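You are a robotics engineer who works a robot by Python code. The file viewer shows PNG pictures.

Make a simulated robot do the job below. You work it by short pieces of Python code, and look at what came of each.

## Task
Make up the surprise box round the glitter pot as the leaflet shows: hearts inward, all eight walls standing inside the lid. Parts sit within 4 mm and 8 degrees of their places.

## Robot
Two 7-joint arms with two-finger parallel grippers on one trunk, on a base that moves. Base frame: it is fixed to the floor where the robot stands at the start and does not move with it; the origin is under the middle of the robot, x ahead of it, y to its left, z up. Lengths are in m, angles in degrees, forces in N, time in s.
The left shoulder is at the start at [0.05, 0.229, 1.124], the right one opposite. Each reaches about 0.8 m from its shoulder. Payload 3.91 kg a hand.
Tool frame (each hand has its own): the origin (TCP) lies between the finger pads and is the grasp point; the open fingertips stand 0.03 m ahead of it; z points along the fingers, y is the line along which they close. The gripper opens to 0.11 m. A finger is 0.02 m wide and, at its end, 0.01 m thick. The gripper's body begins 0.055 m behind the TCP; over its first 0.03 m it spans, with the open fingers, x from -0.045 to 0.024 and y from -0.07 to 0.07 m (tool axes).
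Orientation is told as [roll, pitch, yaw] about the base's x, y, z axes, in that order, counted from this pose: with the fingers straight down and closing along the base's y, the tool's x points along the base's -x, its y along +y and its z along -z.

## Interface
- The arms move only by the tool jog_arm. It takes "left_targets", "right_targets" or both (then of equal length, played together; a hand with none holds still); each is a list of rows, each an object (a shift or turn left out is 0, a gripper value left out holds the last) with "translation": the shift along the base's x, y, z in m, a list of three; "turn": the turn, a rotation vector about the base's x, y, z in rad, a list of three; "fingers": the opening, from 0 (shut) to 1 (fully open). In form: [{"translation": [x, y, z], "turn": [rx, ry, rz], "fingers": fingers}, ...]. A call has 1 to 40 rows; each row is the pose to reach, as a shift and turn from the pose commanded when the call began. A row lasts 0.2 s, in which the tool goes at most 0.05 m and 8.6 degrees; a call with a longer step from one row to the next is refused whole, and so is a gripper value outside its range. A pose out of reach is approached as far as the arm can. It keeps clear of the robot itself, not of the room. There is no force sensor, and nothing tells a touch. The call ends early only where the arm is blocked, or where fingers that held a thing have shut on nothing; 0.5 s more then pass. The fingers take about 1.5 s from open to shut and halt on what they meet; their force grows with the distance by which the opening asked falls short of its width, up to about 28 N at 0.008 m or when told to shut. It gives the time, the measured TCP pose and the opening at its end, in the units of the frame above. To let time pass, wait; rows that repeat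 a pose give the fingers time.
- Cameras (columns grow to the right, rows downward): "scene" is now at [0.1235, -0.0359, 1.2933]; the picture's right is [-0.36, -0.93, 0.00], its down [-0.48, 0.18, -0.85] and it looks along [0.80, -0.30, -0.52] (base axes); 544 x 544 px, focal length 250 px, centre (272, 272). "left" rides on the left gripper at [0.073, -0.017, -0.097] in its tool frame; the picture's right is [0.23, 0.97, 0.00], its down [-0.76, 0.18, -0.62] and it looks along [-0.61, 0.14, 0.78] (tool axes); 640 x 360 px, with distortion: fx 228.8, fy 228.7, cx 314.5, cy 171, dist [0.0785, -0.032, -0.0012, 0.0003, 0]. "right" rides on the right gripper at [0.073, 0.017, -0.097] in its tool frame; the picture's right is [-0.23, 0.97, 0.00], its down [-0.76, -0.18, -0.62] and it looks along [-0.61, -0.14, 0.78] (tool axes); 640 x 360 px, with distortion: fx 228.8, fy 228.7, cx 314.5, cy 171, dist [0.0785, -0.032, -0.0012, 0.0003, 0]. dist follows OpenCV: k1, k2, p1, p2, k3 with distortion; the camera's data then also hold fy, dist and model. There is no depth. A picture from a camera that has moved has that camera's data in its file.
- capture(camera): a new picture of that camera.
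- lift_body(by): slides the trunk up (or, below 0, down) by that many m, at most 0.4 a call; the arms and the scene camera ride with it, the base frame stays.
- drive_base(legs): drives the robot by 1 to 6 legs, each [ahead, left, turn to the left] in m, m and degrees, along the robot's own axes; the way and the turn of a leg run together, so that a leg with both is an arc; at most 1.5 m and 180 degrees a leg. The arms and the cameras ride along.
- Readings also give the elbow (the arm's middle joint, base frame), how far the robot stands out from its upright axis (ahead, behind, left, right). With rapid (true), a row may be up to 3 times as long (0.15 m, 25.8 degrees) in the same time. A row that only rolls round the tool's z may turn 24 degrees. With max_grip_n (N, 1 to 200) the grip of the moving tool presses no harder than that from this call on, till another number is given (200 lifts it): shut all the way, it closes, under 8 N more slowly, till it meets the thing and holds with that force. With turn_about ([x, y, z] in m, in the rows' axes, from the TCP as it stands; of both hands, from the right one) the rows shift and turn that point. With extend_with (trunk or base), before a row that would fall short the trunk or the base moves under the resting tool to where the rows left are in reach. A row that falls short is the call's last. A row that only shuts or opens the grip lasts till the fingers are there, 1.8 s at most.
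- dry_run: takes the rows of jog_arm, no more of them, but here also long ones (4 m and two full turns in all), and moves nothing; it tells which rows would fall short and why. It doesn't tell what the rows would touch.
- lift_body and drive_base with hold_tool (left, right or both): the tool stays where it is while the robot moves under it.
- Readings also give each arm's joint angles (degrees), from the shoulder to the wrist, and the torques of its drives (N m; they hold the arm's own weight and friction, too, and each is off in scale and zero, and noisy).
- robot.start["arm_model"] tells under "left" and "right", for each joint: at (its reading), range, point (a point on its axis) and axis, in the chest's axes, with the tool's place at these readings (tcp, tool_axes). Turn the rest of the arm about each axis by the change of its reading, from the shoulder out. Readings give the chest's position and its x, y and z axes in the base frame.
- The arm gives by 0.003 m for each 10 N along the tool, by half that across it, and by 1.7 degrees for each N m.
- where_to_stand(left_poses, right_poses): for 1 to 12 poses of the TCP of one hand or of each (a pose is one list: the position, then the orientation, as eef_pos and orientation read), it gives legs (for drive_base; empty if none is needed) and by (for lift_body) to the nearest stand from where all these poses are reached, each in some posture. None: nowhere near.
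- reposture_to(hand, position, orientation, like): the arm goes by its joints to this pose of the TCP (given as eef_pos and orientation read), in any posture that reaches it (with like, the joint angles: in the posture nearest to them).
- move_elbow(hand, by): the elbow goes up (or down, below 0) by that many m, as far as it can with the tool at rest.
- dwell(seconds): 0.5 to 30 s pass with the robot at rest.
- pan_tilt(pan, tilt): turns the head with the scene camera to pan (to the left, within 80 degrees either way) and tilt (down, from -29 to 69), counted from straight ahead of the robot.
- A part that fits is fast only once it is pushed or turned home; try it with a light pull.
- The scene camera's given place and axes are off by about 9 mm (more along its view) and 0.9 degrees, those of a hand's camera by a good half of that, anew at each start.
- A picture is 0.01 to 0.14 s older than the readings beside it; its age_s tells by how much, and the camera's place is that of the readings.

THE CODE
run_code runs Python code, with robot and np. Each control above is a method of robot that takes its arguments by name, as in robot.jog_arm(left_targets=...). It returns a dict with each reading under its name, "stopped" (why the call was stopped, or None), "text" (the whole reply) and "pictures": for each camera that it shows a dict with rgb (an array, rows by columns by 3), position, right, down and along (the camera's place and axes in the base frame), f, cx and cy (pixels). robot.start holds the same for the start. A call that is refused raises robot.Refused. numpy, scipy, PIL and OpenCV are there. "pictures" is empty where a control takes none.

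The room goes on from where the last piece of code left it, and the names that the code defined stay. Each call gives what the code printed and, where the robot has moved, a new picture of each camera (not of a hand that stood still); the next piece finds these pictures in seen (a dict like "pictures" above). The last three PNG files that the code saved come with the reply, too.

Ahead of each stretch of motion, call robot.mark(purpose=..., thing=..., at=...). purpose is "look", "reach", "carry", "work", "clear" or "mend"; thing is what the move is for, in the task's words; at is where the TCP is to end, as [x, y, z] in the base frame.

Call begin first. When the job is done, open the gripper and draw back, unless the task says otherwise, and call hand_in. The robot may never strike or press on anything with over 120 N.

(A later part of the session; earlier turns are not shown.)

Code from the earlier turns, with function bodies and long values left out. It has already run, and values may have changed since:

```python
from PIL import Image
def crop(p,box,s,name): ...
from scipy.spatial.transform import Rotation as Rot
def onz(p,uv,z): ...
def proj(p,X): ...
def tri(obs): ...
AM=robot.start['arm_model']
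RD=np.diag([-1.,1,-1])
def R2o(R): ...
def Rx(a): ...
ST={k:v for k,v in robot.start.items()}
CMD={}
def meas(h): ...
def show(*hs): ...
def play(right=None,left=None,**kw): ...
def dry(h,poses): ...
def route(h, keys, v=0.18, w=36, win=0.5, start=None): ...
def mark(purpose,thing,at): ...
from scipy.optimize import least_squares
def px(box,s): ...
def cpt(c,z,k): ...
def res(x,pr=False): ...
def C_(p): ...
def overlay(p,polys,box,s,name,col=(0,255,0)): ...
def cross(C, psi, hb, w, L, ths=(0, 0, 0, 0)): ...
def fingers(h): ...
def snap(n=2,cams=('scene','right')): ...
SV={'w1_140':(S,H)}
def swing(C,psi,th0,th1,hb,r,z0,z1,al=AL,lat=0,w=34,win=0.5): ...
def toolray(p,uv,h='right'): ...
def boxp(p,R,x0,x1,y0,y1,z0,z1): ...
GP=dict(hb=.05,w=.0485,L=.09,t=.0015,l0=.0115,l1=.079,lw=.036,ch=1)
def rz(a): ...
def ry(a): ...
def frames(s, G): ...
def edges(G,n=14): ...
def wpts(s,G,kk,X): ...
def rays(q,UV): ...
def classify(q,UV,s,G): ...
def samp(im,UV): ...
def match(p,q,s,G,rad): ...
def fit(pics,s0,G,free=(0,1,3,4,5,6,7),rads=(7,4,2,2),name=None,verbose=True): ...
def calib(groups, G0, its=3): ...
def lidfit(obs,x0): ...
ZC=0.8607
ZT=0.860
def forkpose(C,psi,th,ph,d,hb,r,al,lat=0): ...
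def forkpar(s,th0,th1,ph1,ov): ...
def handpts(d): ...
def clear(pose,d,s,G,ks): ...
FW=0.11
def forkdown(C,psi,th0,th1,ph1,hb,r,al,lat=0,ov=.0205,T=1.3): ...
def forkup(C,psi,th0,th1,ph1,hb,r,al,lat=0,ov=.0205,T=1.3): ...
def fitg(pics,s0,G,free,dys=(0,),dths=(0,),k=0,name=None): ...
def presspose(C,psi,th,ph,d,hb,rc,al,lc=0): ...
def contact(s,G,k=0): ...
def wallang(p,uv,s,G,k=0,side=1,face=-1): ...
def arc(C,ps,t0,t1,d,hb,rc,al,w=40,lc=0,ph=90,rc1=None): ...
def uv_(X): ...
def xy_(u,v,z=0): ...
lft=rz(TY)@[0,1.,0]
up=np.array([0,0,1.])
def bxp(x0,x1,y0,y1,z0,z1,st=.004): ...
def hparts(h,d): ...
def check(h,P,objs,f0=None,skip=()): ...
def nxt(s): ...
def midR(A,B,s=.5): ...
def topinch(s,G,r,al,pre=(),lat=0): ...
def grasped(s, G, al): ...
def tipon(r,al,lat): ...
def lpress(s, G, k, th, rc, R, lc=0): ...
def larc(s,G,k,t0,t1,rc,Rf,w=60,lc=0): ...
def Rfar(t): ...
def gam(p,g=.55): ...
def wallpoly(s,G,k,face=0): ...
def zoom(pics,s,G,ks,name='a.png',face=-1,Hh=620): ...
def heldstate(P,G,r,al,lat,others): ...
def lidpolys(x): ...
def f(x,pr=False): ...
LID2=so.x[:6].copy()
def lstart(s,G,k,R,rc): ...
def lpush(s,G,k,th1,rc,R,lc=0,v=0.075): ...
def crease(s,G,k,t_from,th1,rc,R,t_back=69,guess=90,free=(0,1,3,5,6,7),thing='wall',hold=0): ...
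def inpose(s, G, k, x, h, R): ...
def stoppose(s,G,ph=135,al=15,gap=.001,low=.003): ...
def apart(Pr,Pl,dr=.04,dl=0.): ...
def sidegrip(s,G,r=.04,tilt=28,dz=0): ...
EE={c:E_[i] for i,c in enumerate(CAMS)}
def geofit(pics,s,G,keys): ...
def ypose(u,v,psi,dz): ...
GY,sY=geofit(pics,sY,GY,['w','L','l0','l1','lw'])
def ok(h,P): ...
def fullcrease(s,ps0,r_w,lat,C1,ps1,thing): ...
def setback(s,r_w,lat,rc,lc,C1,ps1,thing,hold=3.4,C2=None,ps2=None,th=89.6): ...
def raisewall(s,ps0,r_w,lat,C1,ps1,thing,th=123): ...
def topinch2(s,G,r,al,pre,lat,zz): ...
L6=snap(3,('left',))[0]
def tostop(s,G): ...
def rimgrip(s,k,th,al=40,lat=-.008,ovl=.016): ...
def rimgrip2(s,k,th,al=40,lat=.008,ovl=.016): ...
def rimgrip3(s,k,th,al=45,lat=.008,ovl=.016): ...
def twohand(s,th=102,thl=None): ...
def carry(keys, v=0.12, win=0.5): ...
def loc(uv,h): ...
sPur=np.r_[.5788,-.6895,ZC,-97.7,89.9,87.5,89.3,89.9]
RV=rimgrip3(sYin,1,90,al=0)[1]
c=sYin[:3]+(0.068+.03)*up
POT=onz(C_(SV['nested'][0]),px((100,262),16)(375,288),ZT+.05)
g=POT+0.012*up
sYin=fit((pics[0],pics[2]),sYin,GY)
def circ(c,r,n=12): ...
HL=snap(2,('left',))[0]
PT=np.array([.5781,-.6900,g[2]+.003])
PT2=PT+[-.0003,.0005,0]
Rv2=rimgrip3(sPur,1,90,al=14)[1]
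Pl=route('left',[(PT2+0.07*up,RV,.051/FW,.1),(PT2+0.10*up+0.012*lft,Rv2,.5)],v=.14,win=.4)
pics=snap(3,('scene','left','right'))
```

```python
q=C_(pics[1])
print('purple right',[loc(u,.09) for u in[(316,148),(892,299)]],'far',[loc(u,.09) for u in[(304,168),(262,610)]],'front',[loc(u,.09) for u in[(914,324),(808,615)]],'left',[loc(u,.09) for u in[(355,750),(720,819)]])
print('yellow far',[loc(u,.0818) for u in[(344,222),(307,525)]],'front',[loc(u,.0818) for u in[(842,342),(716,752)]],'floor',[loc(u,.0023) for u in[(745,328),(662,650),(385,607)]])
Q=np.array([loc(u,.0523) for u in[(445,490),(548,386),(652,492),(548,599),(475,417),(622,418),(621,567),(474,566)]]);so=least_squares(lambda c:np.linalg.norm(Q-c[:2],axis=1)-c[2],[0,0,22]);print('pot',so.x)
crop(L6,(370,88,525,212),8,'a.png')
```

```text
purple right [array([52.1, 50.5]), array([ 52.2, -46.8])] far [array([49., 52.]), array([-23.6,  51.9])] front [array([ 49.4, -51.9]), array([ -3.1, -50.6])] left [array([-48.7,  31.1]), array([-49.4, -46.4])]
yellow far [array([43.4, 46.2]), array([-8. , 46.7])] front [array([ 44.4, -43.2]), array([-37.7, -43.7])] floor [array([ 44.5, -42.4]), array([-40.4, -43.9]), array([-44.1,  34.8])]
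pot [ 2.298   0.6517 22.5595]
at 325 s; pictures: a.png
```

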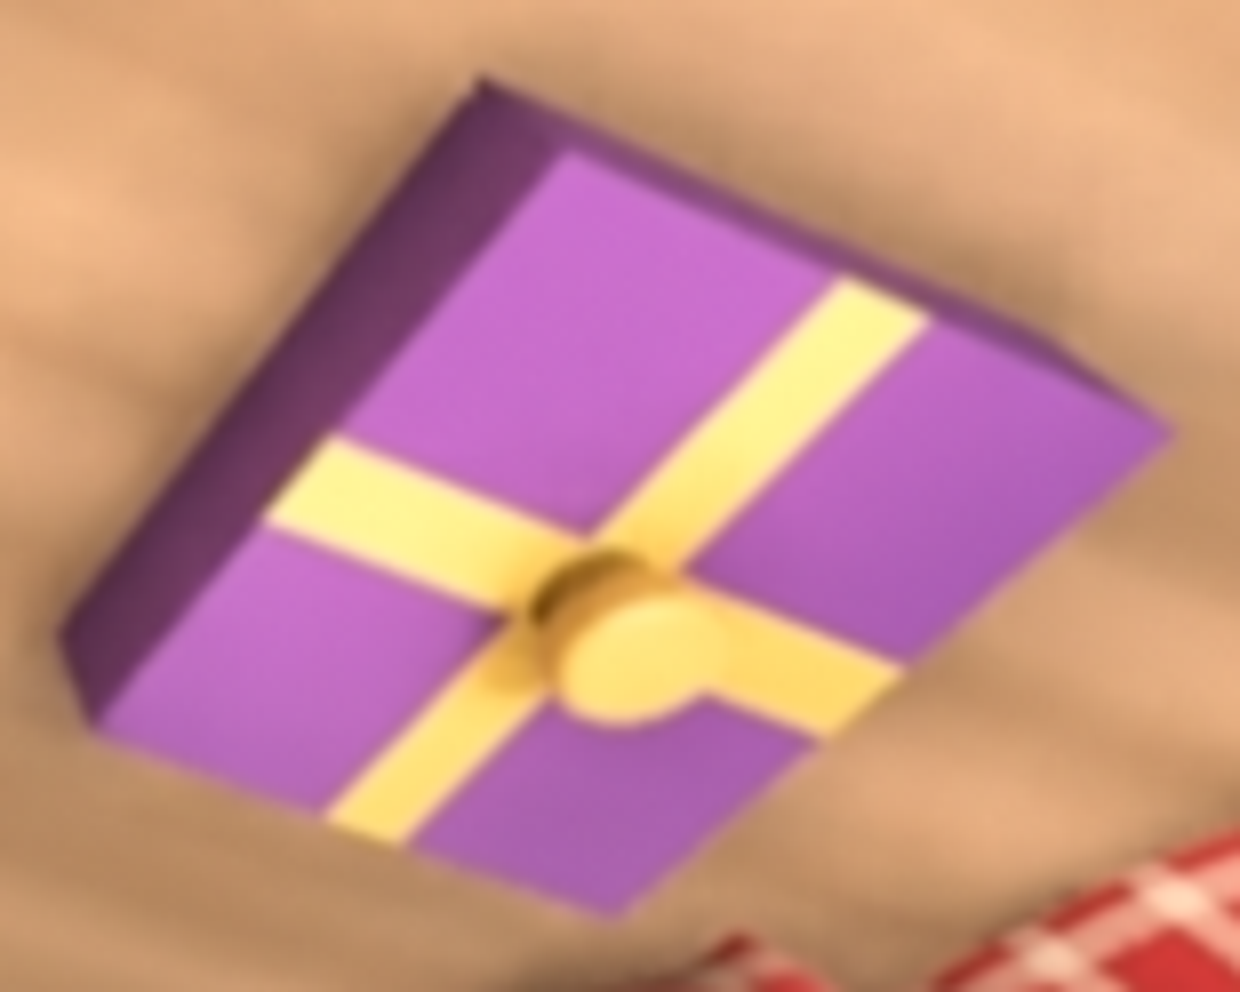

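```python
import inspect
PS=snap(3,('scene','left','right'))
Image.fromarray(PS[0]['rgb']).resize((1088,1088),Image.BICUBIC).save('a.png')
Image.fromarray(PS[1]['rgb']).resize((1280,720),Image.BICUBIC).save('b.png')
Image.fromarray(PS[2]['rgb']).resize((1280,720),Image.BICUBIC).save('c.png')
show('left','right')
print(proj(C_(PS[0]),[[0.69,0.017,0.9047]]))
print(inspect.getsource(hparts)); print(EE)
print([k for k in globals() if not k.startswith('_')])
```

```text
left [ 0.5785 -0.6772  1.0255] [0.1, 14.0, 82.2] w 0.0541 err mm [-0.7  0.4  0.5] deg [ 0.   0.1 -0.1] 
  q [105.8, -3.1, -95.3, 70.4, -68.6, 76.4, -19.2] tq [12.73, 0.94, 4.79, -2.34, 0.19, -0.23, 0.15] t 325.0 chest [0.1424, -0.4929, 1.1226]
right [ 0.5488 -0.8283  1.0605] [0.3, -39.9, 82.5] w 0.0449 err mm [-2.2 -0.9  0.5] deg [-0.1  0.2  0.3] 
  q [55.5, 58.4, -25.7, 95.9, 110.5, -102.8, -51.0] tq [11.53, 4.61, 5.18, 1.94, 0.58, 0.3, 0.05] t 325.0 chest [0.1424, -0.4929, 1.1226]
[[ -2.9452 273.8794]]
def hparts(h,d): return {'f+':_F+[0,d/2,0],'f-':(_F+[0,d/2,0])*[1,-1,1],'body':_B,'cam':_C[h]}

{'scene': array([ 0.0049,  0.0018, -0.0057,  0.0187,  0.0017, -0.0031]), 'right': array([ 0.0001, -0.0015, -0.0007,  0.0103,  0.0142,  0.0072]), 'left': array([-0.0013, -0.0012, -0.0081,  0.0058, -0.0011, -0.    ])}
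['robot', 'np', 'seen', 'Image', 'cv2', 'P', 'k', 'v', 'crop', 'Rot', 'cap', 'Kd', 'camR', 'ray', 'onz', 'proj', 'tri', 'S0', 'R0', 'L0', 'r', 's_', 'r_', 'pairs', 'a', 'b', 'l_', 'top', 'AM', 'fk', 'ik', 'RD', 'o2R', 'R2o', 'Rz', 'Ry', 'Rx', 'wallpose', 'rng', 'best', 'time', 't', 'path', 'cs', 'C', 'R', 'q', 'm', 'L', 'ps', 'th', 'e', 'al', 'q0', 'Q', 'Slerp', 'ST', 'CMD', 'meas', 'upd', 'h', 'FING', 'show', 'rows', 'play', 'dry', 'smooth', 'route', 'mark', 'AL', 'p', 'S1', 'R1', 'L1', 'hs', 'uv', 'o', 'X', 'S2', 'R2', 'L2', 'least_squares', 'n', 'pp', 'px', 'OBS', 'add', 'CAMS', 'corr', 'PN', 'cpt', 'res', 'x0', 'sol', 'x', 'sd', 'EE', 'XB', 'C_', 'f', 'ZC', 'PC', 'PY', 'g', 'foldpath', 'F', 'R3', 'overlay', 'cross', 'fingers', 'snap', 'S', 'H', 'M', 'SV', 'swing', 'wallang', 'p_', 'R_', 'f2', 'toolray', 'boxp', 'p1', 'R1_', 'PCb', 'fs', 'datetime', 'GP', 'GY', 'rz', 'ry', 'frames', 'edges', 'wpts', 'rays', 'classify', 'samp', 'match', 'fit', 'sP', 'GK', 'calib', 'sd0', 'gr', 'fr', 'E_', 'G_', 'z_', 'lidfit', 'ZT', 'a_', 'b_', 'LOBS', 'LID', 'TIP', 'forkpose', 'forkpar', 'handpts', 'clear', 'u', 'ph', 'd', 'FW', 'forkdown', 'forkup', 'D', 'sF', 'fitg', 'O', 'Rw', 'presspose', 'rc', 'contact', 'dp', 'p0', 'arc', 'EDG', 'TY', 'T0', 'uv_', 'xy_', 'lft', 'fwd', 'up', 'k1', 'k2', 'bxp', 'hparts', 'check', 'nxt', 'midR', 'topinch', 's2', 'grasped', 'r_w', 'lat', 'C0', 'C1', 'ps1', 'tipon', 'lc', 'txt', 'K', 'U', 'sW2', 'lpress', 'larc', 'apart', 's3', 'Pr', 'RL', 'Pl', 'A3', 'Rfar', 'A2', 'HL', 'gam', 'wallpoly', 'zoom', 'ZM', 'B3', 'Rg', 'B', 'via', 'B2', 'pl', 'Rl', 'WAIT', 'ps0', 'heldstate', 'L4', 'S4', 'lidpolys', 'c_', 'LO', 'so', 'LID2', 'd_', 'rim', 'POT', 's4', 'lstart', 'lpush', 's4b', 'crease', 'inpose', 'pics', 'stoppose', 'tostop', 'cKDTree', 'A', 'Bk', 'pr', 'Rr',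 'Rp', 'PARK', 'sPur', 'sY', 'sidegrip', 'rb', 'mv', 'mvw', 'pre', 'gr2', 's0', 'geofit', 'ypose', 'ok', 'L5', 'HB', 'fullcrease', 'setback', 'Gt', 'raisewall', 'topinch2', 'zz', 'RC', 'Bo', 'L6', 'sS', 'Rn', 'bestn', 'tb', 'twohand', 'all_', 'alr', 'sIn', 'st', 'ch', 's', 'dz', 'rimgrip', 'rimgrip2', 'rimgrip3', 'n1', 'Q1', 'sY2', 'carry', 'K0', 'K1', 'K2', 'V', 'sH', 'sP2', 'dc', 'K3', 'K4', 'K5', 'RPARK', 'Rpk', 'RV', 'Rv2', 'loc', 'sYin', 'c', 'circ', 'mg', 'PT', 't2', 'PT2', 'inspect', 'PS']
at 325 s; pictures: a.png, b.png, c.png
```

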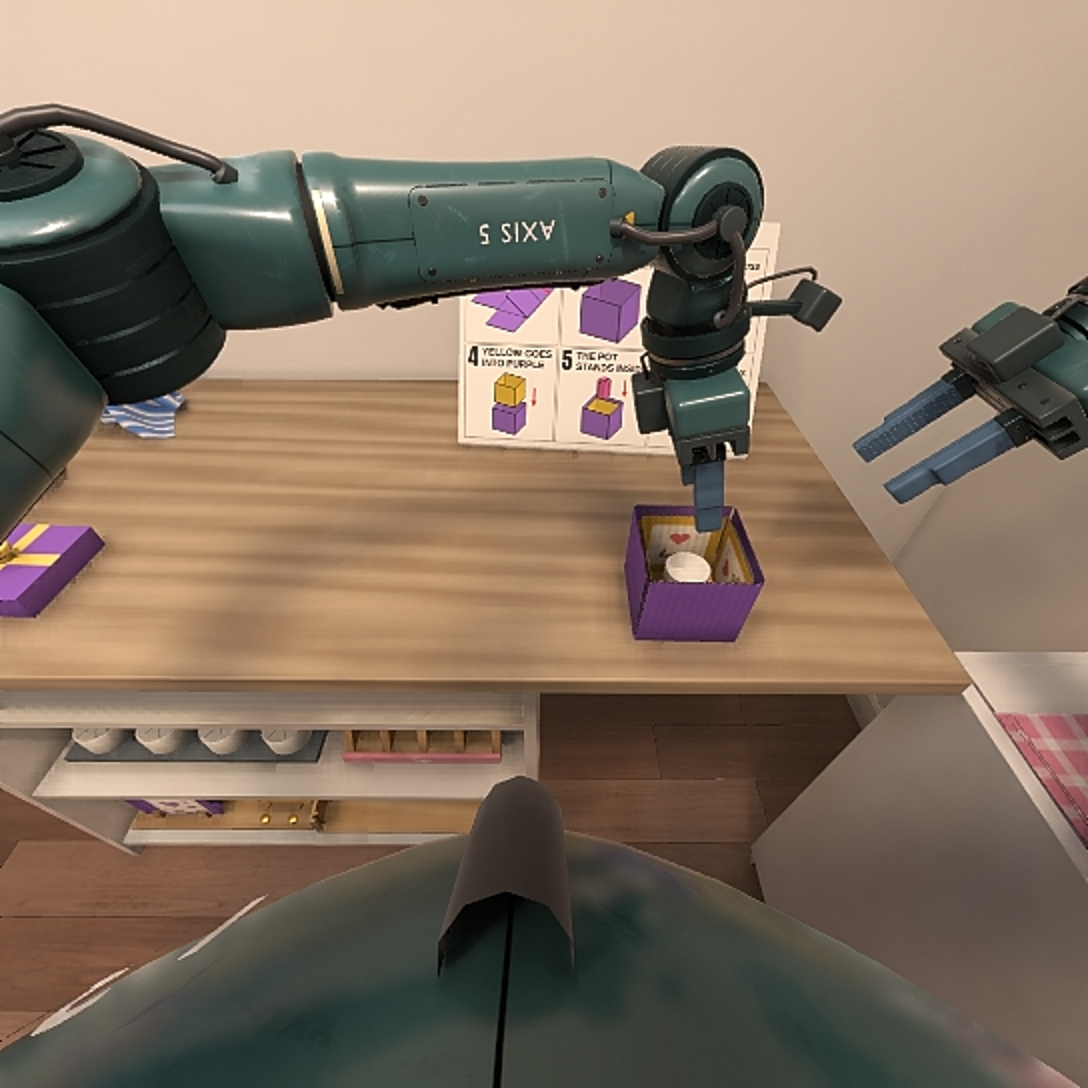

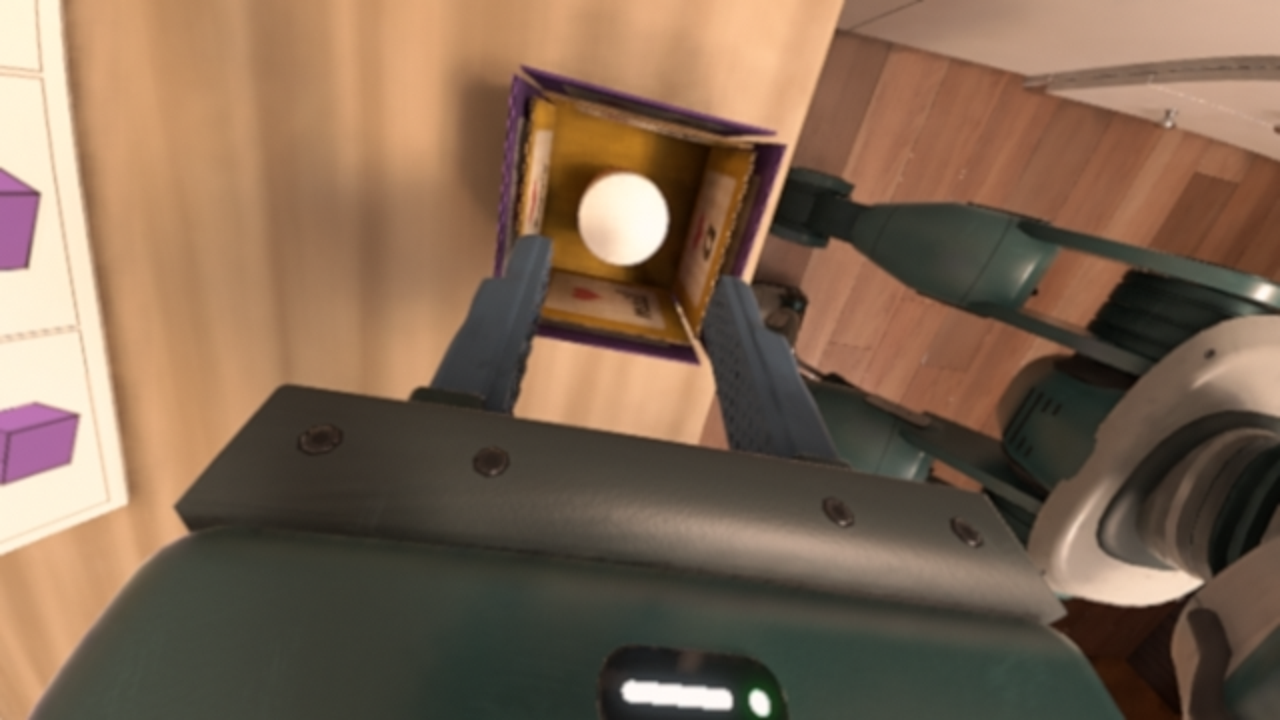

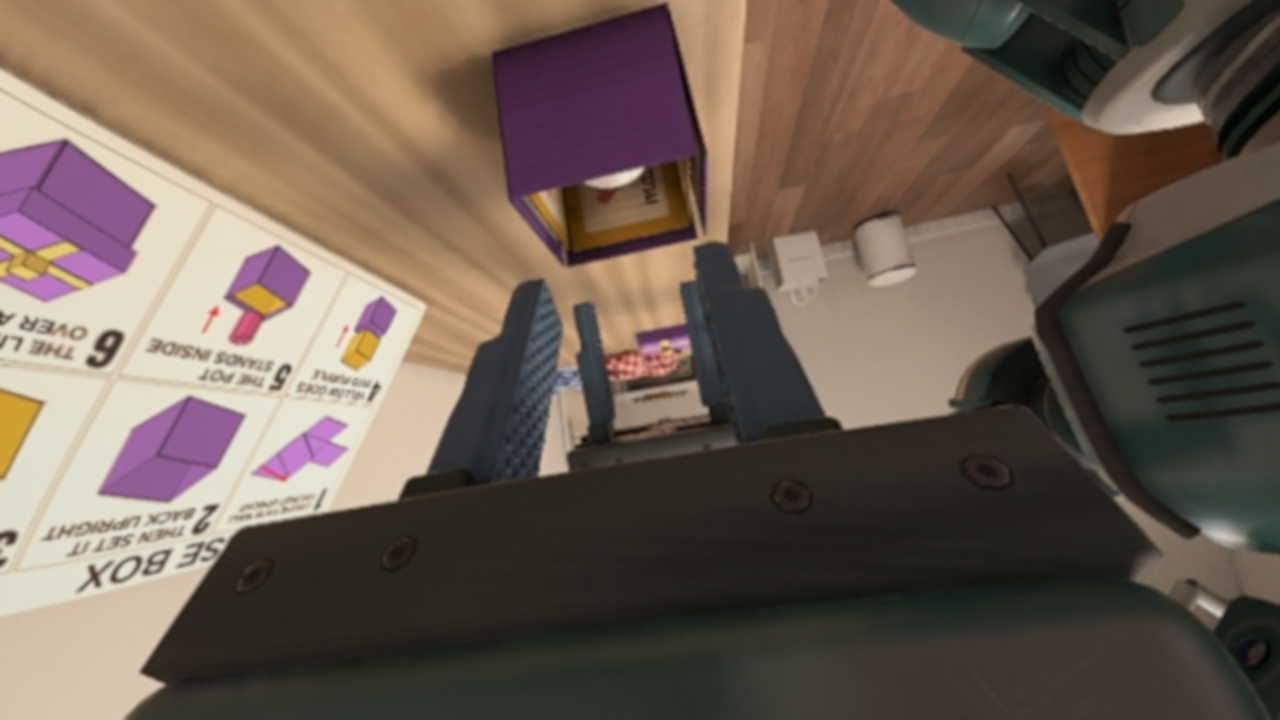

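```python
print(RV, R2o(RV))
RLID=rz(81.5)@RD
print(R2o(RLID))
KN=np.array([0.690,0.017,0.9047])
P=route('left',[(KN+[ -0.01,-0.08,0.11],RLID,0.45),(KN+[0,0,0.06],RLID,0.45,0.12)],v=0.22)
print(len(P)); print(dry('left',P))
crop(L6,(370,88,530,210),8,'a.png')
print({k:[ (j.get('range')) for j in v['joints']] if isinstance(v,dict) and 'joints' in v else None for k,v in AM.items()})
```

```text
[[-0.1331 -0.9911  0.    ]
 [-0.9911  0.1331 -0.    ]
 [ 0.     -0.     -1.    ]] [-0.    0.   82.35]
[ 0.   0.  81.5]
21
every row is in reach
{'left': None, 'right': None}
at 325 s; pictures: scene, a.png
```

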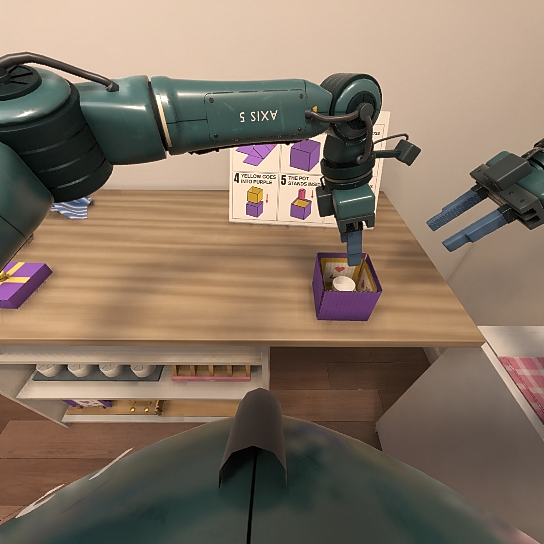

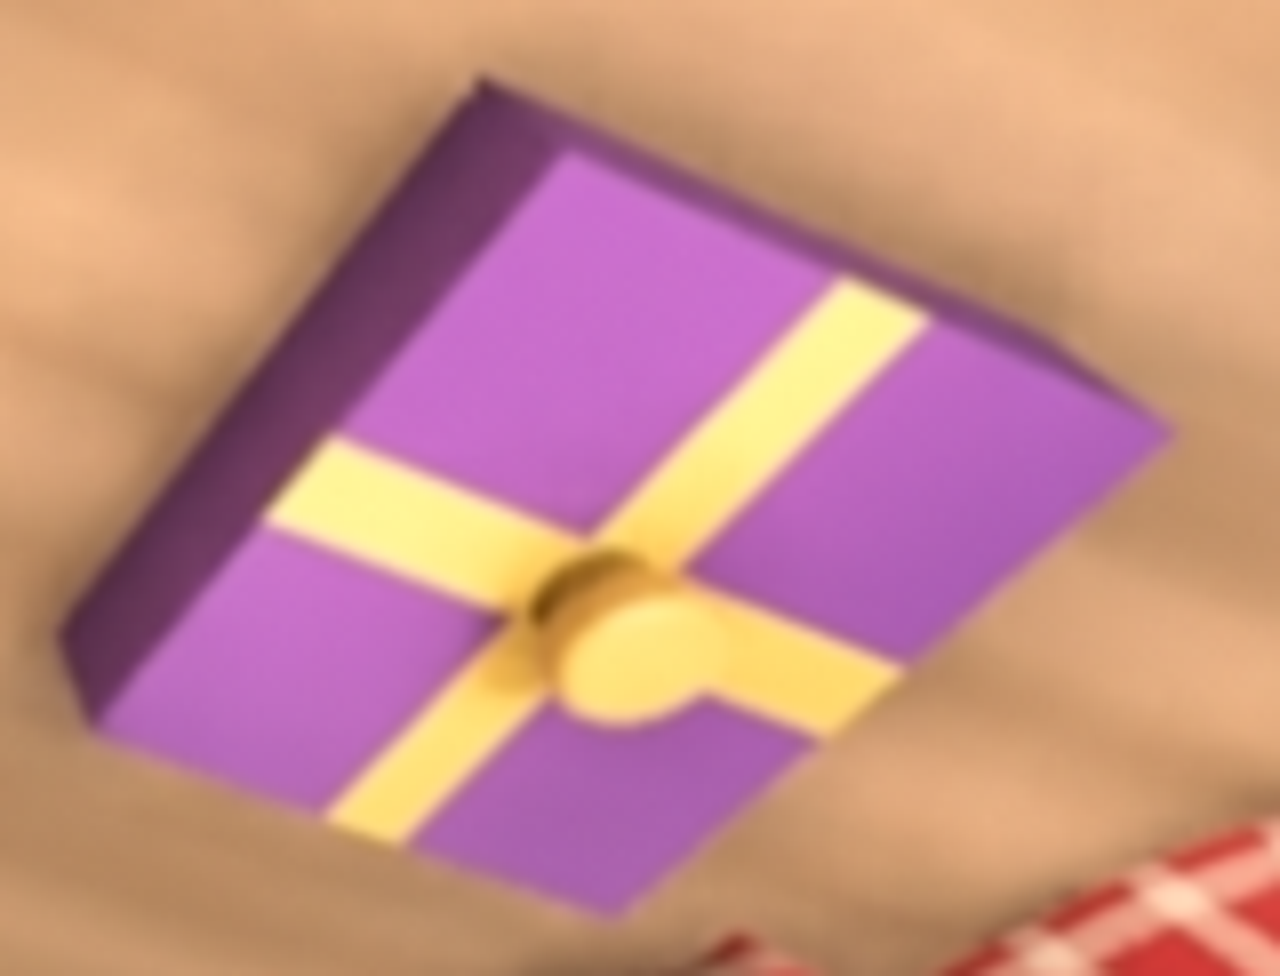

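```python
mark('reach','lid',KN+[0,0,0.0165])
P=route('left',[(KN+[ -0.01,-0.07,0.105],RLID,0.42),(KN+[0,0,0.065],RLID,0.42,0.12)],v=0.22)
ok('left',P)
play(left=P)
show('left')
PA=snap(3,('scene','left','right'))
overlay(PA[1],lidpolys(LID2),(180,0,460,220),5,'a.png')
```

```text
left [0.6896 0.0172 0.9726] [0.0, 0.1, 81.4] w 0.0478 err mm [-0.4  0.2  2.9] deg [-0.1  0.  -0.1] 
  q [105.1, 65.4, -107.1, 57.6, -82.9, 90.7, -100.9] tq [10.61, -4.27, 4.33, -1.59, 0.17, 0.19, 0.18] t 329.6 chest [0.1424, -0.4929, 1.1221]
at 330 s; pictures: scene, left, a.png
```

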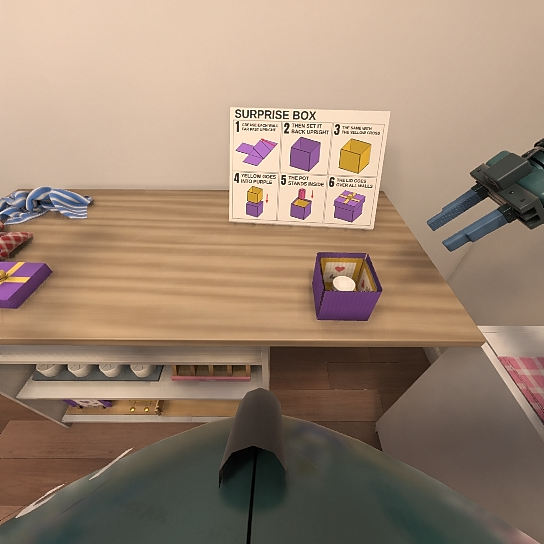

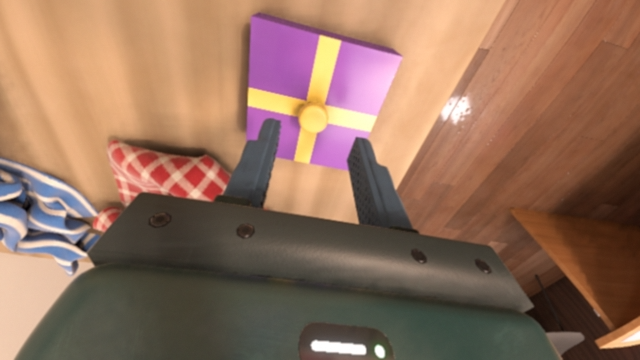

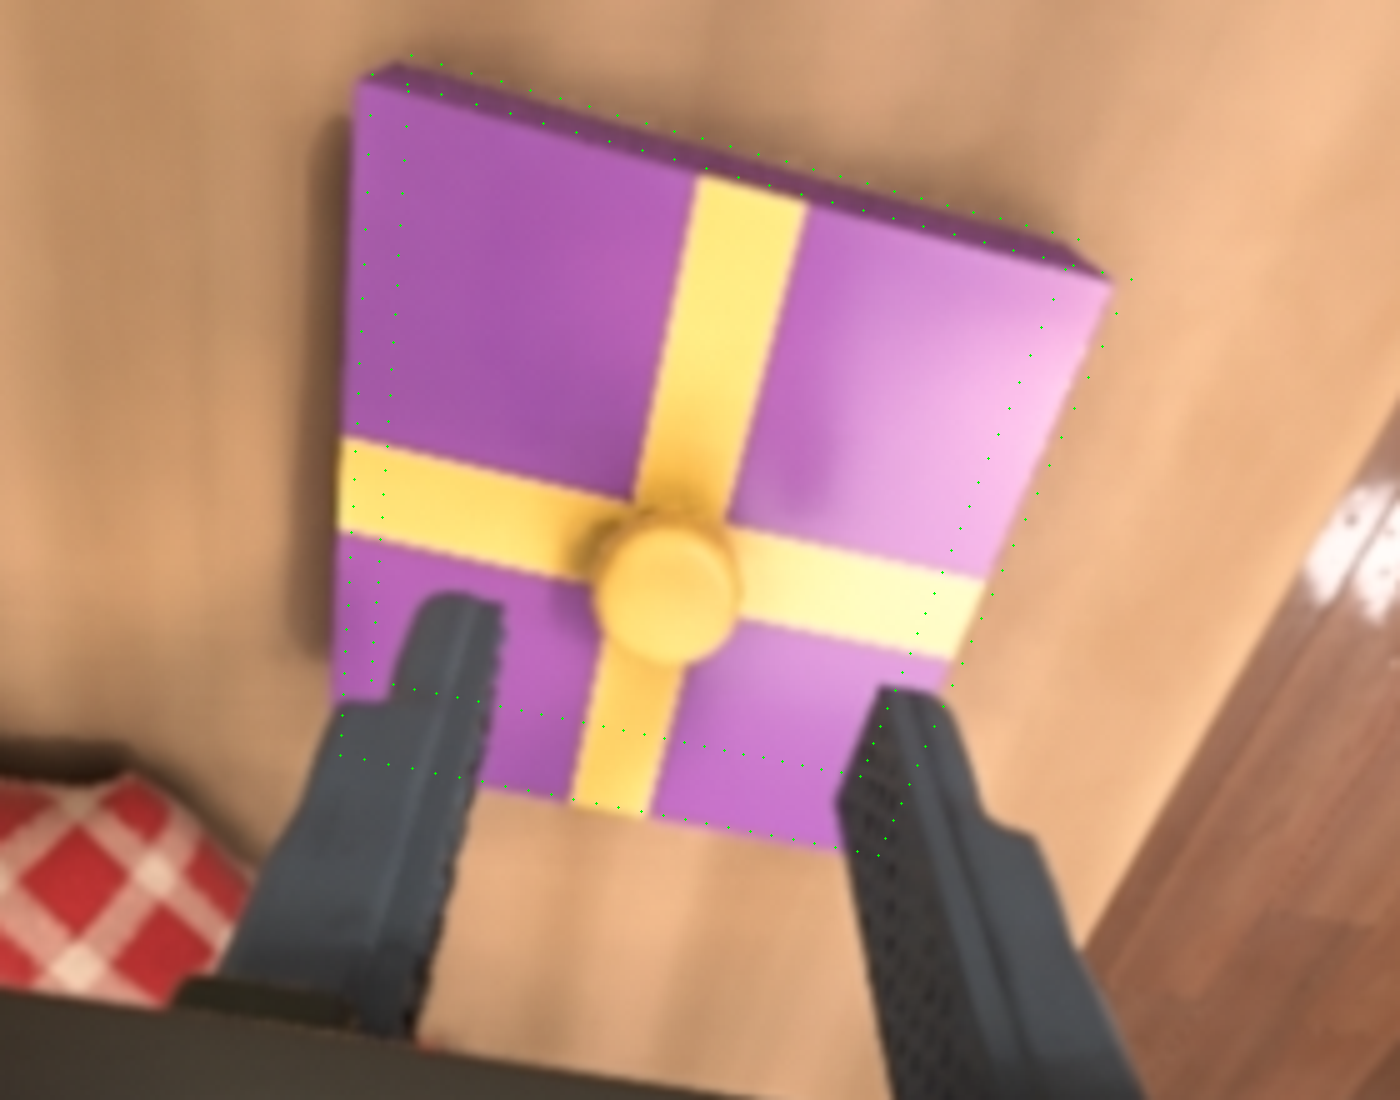

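```python
f=px((180,0),5); c=C_(PA[1])
zt=ZT+0.029
pts={k:onz(c,f(*v),zt) for k,v in dict(fr=(358,80),nr=(1114,283),f1=(343,435),f2=(336,528),n1=(985,582),n2=(953,660),r1=(700,176),r2=(808,205),l1=(572,800),l2=(648,818)).items()}
for k,v in pts.items():print(k,v)
F_=(pts['f1']+pts['f2'])/2;N_=(pts['n1']+pts['n2'])/2;R__=(pts['r1']+pts['r2'])/2;L_=(pts['l1']+pts['l2'])/2
ang=lambda d:np.degrees(np.arctan2(d[1],d[0]))
print('centre',(F_+N_)/2,(R__+L_)/2,'size',np.linalg.norm(F_-N_),np.linalg.norm(L_-R__),np.linalg.norm(pts['fr']-pts['nr']),'yaw',ang(F_-N_),ang(L_-R__)-90,ang(pts['fr']-pts['nr']))
print('knob',onz(c,f(667,598),0.9047), onz(c,f(598,590),0.9047), onz(c,f(737,600),0.9047))
f6=px((370,88),8)
L6['cam']='left'
print(tri([(c,f(667,598)),(C_(L6),f6(640,660))]))
print(tri([(c,f(358,80)),(C_(L6),f6(90,732))]),tri([(c,f(1114,283)),(C_(L6),f6(570,148))]))
print('bottom',onz(c,f(398,62),ZT),onz(c,f(1065,245),ZT))
print(meas('left'),CMD['left'], c['position'])
```

```text
fr [ 0.7373 -0.0447  0.889 ]
nr [ 0.6303 -0.0289  0.889 ]
f1 [0.7444 0.0013 0.889 ]
f2 [0.7472 0.0166 0.889 ]
n1 [0.6371 0.0175 0.889 ]
n2 [0.6391 0.0326 0.889 ]
r1 [ 0.6915 -0.0379  0.889 ]
r2 [ 0.6761 -0.0357  0.889 ]
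l1 [0.707  0.0688 0.889 ]
l2 [0.6917 0.072  0.889 ]
centre [0.692 0.017 0.889] [0.6916 0.0168 0.889 ] size 0.10890005114838522 0.1083448590844696 0.10811947044330944 yaw -8.4956856378786 -8.277696380249665 -8.388227156688862
knob [0.6919 0.017  0.9047] [0.7029 0.0165 0.9047] [0.6807 0.0164 0.9047]
(array([0.6912, 0.0177, 0.9054]), [np.float64(0.0011496927779057562), np.float64(0.0011496927779058891)])
(array([ 0.7366, -0.0442,  0.8897]), [np.float64(0.0008394124550497481), np.float64(0.0008394124550496315)]) (array([ 0.629 , -0.0276,  0.888 ]), [np.float64(0.0014271637585206907), np.float64(0.0014271637585206683)])
bottom [ 0.7374 -0.0445  0.86  ] [ 0.6298 -0.0285  0.86  ]
(array([0.6896, 0.0172, 0.9726]), array([[-0.1495, -0.9888, -0.0003],
       [-0.9888,  0.1495, -0.0017],
       [ 0.0017, -0.    , -1.    ]])) (array([0.69  , 0.017 , 0.9697]), array([[-0.1478, -0.989 ,  0.    ],
       [-0.989 ,  0.1478,  0.    ],
       [-0.    ,  0.    , -1.    ]])) [ 0.6968 -0.0636  1.0744]
at 330 s; pictures: none, as the robot has not moved
```

```python
RLID=rz(81.6)@RD
GL=np.array([0.6915,0.0168,0.9208])
mark('reach','lid',GL)
P=route('left',[(GL,RLID,0.36,0.07)])
ok('left',P)
play(left=P)
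show('left')
PB=snap(2,('left',))
dz=meas('left')[0][2]-0.921
print('dz',dz)
if -0.0017<dz<0.0025:
    play(left=[(GL,RLID,0.0)],max_grip_n=24)
    show('left')
PC_=snap(3,('left',))
crop(PB[0],(150,0,500,260),4,'a.png');crop(PC_[0],(150,0,500,260),4,'b.png')
```

```text
left [0.691  0.0161 0.9225] [0.1, 0.1, 81.4] w 0.0408 err mm [-0.5 -0.7  1.7] deg [-0.1  0.1 -0.2] 
  q [98.8, 65.1, -107.3, 57.3, -81.7, 84.3, -101.0] tq [10.13, -3.04, 4.37, -2.03, 0.23, 0.14, 0.19] t 331.0 chest [0.1424, -0.4929, 1.1221]
dz 0.0014999999999999458
left [0.6909 0.0158 0.9225] [0.1, 0.1, 81.4] w 0.0224 err mm [-0.6 -1.   1.7] deg [-0.1  0.1 -0.2] 
  q [98.7, 65.1, -107.2, 57.3, -81.8, 84.4, -101.0] tq [10.64, -3.23, 4.29, -2.62, 0.22, 0.22, 0.18] t 332.2 chest [0.1424, -0.4929, 1.1221]
at 332 s; pictures: scene, left, a.png, b.png
```

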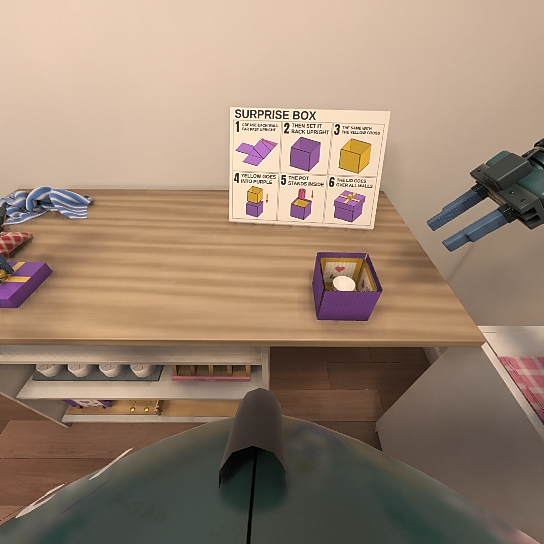

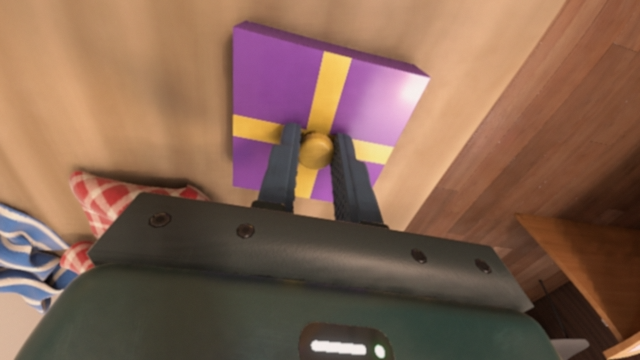

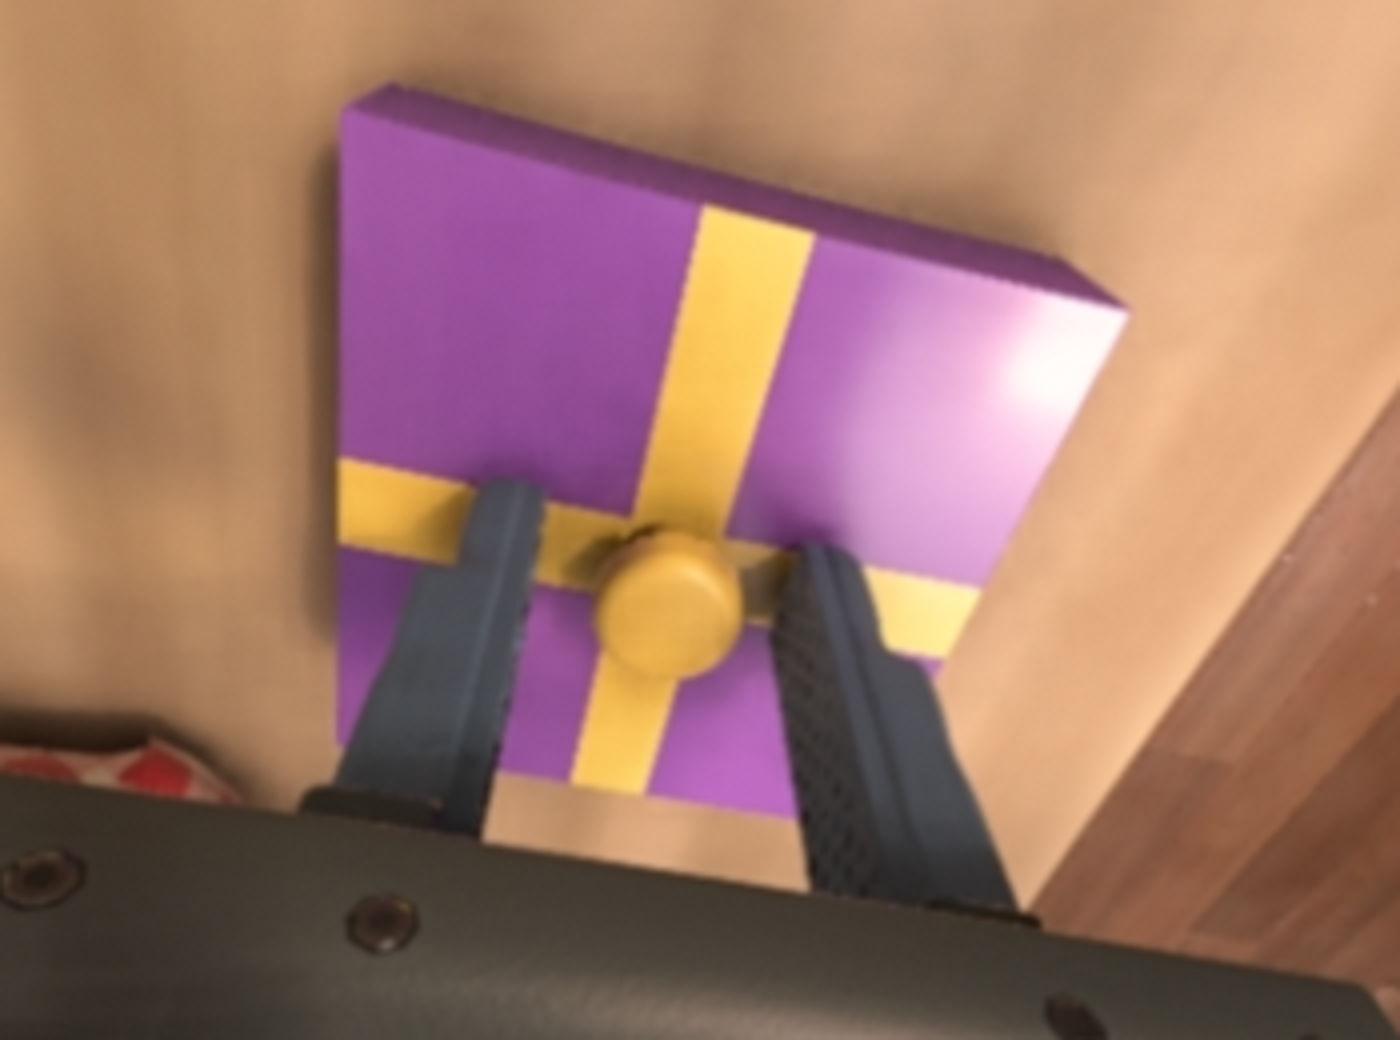

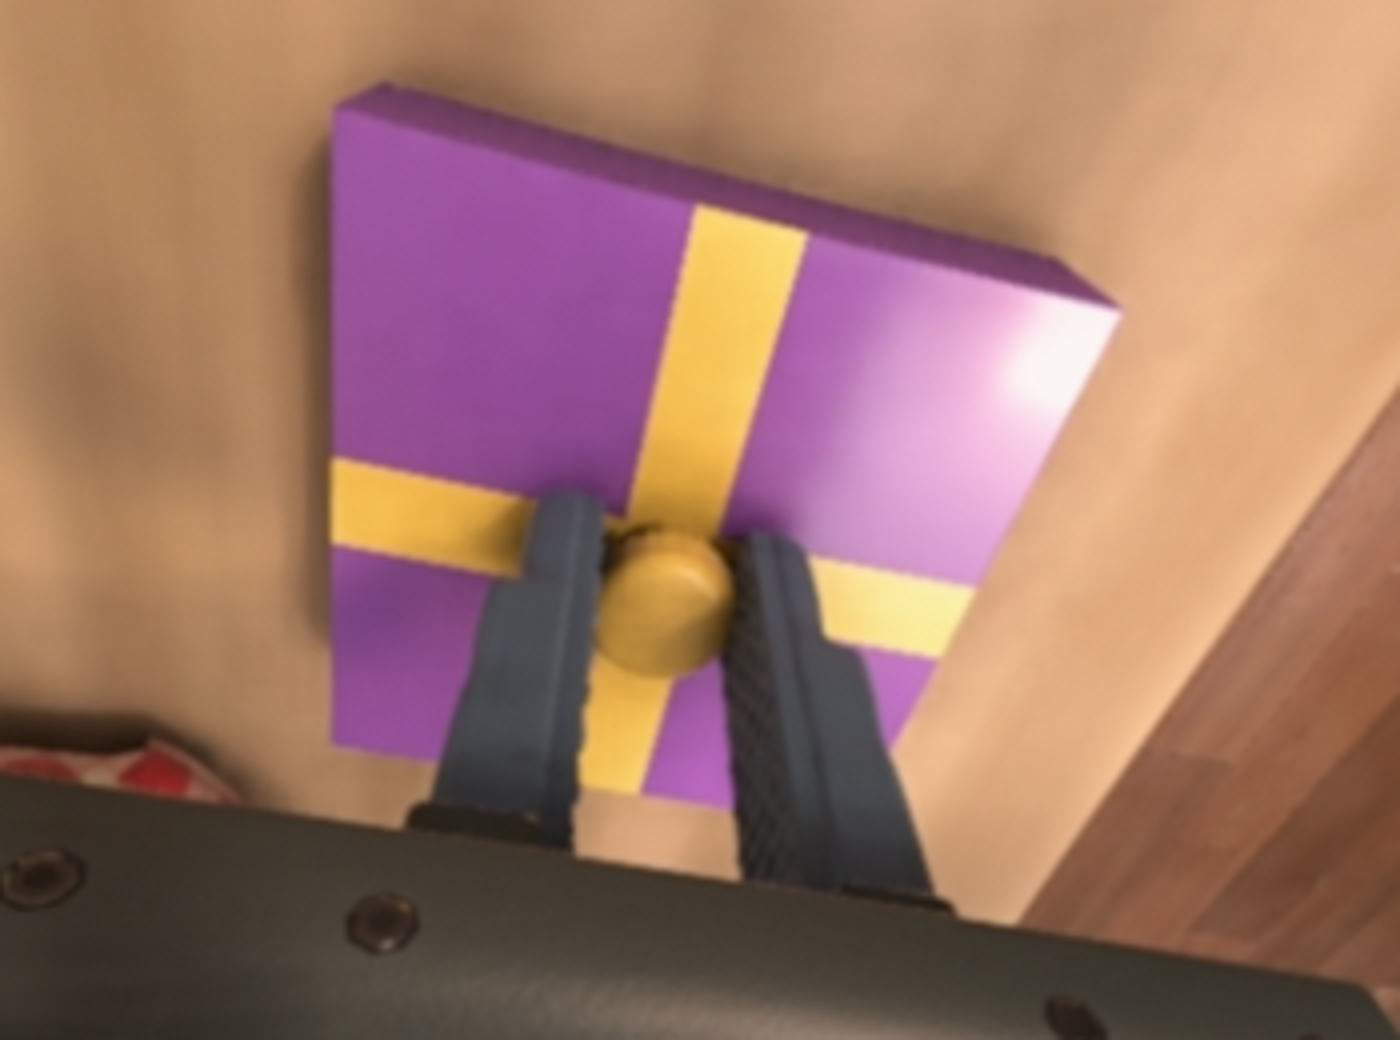

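```python
print(GP,GY)
f=px((150,0),4); c=C_(PC_[0]); pm,Rm=meas('left')
hL=0.0542;HH=0.029
# lid frame: origin at the mouth's centre, x far, y left, z up
LP=dict(fr=([hL,-hL,HH],(333,106)),nr=([-hL,-hL,HH],(1121,314)),fl=([hL,hL,HH],(331,745)),
 f1=([hL,-.0077,HH],(332,456)),f2=([hL,.0077,HH],(332,543)),n1=([-hL,-.0077,HH],(974,587)),n2=([-hL,.0077,HH],(938,658)),
 r1=([.0077,-hL,HH],(697,204)),r2=([-.0077,-hL,HH],(808,234)),l2=([-.0077,hL,HH],(640,793)),frb=([hL,-hL,0],(386,80)),nrb=([-hL,-hL,0],(1055,257)))
def lidpnp(c,LP,f,x0):
    X=np.array([v[0] for v in LP.values()]);U=np.array([f(*v[1]) for v in LP.values()])
    def r(x): return (proj(c,x[:3]+X@Rot.from_euler('xyz',x[3:6],degrees=True).as_matrix().T)-U).ravel()
    so=least_squares(r,x0,x_scale='jac');return so.x,np.sqrt(np.mean(so.fun**2))
xl,e=lidpnp(c,LP,f,[0.692,0.017,ZT,0,0,-8.4]);print(xl,e)
Rl_=Rot.from_euler('xyz',xl[3:],degrees=True).as_matrix()
print('in tool',Rm.T@(xl[:3]-pm), 'knob', Rm.T@(xl[:3]+Rl_@[0,0,0.04]-pm),'yaw diff',xl[5]-ST['left_orientation'][2])
sP3=fit([PS[1],PS[2],PA[0],PA[2]],sPur,GP,name='a.png')
sP3r=fit([PA[2]],sPur,GP);sP3s=fit([PA[0]],sPur,GP);sP3l=fit([PS[1]],sPur,GP)
```

```text
{'hb': np.float64(0.05009109887747075), 'w': np.float64(0.04870114845744666), 'L': np.float64(0.09007078247388794), 't': np.float64(0.0015727841466315542), 'l0': np.float64(0.012134025222639788), 'l1': np.float64(0.07770582722135247), 'lw': np.float64(0.03540860360236167), 'ch': 1} {'hb': 0.0441, 'w': 0.0427, 'L': 0.0803, 't': 0.0015, 'l0': 0.0108, 'l1': 0.0694, 'lw': 0.0312, 'ch': 2}
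[ 0.6937  0.0162  0.8608 -0.0023 -0.2058 -8.6204] 0.29957195597550224
in tool [-0.001  -0.0028  0.0617] knob [-0.0009 -0.0026  0.0217] yaw diff -90.0203840958795
fit [ 0.5793 -0.6891  0.8607] [-97.6  90.5  87.6  89.2  90.1] sd [0.0005 0.0004 0.14   0.2263 0.2156 0.1521 0.2088] [(91, 0.21), (113, 0.26), (120, 0.17), (113, 0.27)] shift [[1.3, 0.6, 0.7], [-0.5, 0.7, -0.5], [-0.3, -0.4, 0.0], [-0.5, 0.7, -0.5]]
fit [ 0.5784 -0.6888  0.8607] [-97.7  91.5  87.7  87.7  90.4] sd [0.0009 0.001  0.3848 0.787  0.3585 0.4062 0.3419] [(115, 0.21)] shift [[0.0, 0.1, -0.0]]
fit [ 0.5776 -0.6899  0.8607] [-97.6  90.3  87.8  89.8  90.3] sd [0.0013 0.0011 0.4757 0.6891 0.6855 0.386  0.5851] [(120, 0.14)] shift [[-0.0, 0.0, 0.0]]
fit [ 0.5815 -0.6904  0.8607] [-97.7  90.3  87.1  89.4  90.3] sd [0.001  0.0007 0.1772 0.2849 0.5098 0.1724 0.5252] [(91, 0.19)] shift [[0.0, 0.0, -0.0]]
at 332 s; pictures: none, as the robot has not moved
```

```python
BC=np.array([0.5783,-0.6896,ZC+0.090]);BY=-7.7
OFFL=np.array([-0.001,0,0.062])
def lidpose(du,dv,dz,a,b,dy=0):
    Rl=rz(BY+dy)@Rot.from_rotvec(np.radians([b,-a,0])).as_matrix()
    Rt=Rl@rz(90)@RD
    return BC+rz(BY)@[du,dv,dz]-Rt@OFFL,Rt
HOV=lidpose(-.005,-.003,.021,7,7)
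Pc=route('left',[(GL+[0,-0.005,0.045],RLID,0.0,0.11),(GL+[-0.025,-0.16,0.11],RLID,0.0),(HOV[0]+lft*0.10+up*0.022,midR(RLID,HOV[1]) if False else HOV[1],0.0),(HOV[0]+lft*0.02+up*0.014,HOV[1],0.0,0.14),(HOV[0],HOV[1],0.0,0.06)],v=0.21)
print(len(Pc),dry('left',Pc))
for k in [HOV,lidpose(-.005,-.003,.003,7,7),lidpose(0,0,-.0275,0,0)]:
    print(k[0]);apart([meas('right')],[k],.045,.022)
# lowest lid corner along the path against the rim
for p_,R_,_ in Pc:
    cs_=np.array([p_+R_@(OFFL+[a*hL,b*hL,0]) for a in(1,-1) for b in(1,-1)])
    print(uv_(p_).round(3),round(cs_[:,2].min()-BC[2],4),end=' | ')
```

```text
25 every row is in reach
[ 0.5643 -0.6993  1.0327]
hands apart 0.018 0
[ 0.5643 -0.6993  1.0147]
hands apart 0.019 0
[ 0.5782 -0.6906  0.9852]
hands apart 0.034 0
[0.128 0.569 0.065] -0.0873 | [0.128 0.568 0.078] -0.0745 | [0.128 0.559 0.097] -0.0553 | [0.127 0.537 0.116] -0.037 | [0.125 0.502 0.132] -0.0208 | [0.124 0.464 0.148] -0.005 | [0.122 0.425 0.162] 0.0088 | [0.119 0.385 0.17 ] 0.0169 | [0.116 0.345 0.174] 0.0196 | [0.113 0.304 0.176] 0.0206 | [0.109 0.263 0.178] 0.0216 | [0.106 0.221 0.18 ] 0.0226 | [0.103 0.18  0.182] 0.0236 | [0.099 0.139 0.185] 0.0246 | [0.096 0.098 0.187] 0.0257 | [0.093 0.057 0.189] 0.0268 | [0.089 0.016 0.191] 0.0279 | [ 0.086 -0.024  0.193] 0.0287 | [ 0.084 -0.06   0.193] 0.0283 | [ 0.084 -0.09   0.191] 0.0264 | [ 0.084 -0.116  0.188] 0.0234 | [ 0.084 -0.136  0.184] 0.0189 | [ 0.084 -0.148  0.178] 0.0133 | [ 0.084 -0.154  0.174] 0.0093 | [ 0.084 -0.156  0.173] 0.0078 |
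at 332 s; pictures: scene
```

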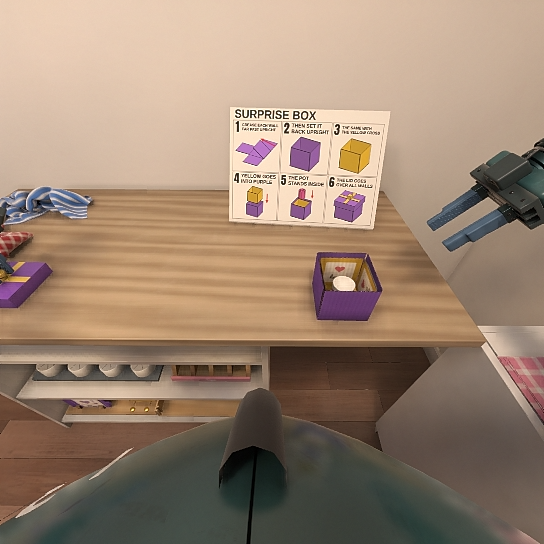

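```python
print({k:v for k,v in ST.items() if 'elbow' in k})
Pr_=route('right',[(CMD['right'][0]-lft*0.03,None,None,0.03)])
ok('right',Pr_)
Pr_=[(CMD['right'][0],CMD['right'][1],None)]*8+Pr_
apart(Pr_,Pc,.045,.022)
mark('carry','lid',lidpose(0,0,-.0275,0,0)[0])
play(left=Pc,right=Pr_)
show('left','right')
PD=snap(3,('scene','left','right'))
def lidbox(p,R,off=None,h=hL):
    off=OFFL if off is None else off
    return [[p+R@(off+[a*h,b*h,-t*HH]) for a,b in[(1,1),(1,-1),(-1,-1),(-1,1)]] for t in(0,1)]
pol=lidbox(*meas('left'))+[wallpoly(sPur,GP,k) for k in (1,2)]
overlay(PD[0],pol,(290,190,420,330),8,'a.png');overlay(PD[2],pol,(220,0,390,170),7,'b.png');crop(PD[1],(150,0,500,260),4,'c.png')
```

```text
{'left_elbow': [0.3912, -0.0165, 1.1416], 'right_elbow': [0.2875, -0.9989, 1.0403]}
hands apart 0.046 24
left [ 0.5639 -0.7001  1.0311] [-6.9, -7.2, 82.7] w 0.0224 err mm [-0.4 -0.8 -1.6] deg [ 0.2  0.1 -0. ] 
  q [110.1, -20.8, -98.3, 54.4, -74.4, 93.4, -18.1] tq [11.95, 2.68, 3.47, -3.26, -0.04, 0.14, 0.22] t 337.6 chest [0.1425, -0.4921, 1.124]
right [ 0.5472 -0.8584  1.0613] [0.3, -39.9, 82.5] w 0.0449 err mm [-0.4 -1.2  1.3] deg [-0.1  0.2  0.3] 
  q [55.1, 60.4, -24.7, 92.2, 111.2, -105.1, -55.4] tq [10.9, 5.17, 5.09, 2.17, 0.61, 0.31, 0.01] t 337.6 chest [0.1425, -0.4921, 1.124]
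at 338 s; pictures: scene, right, left, a.png, b.png, c.png
```

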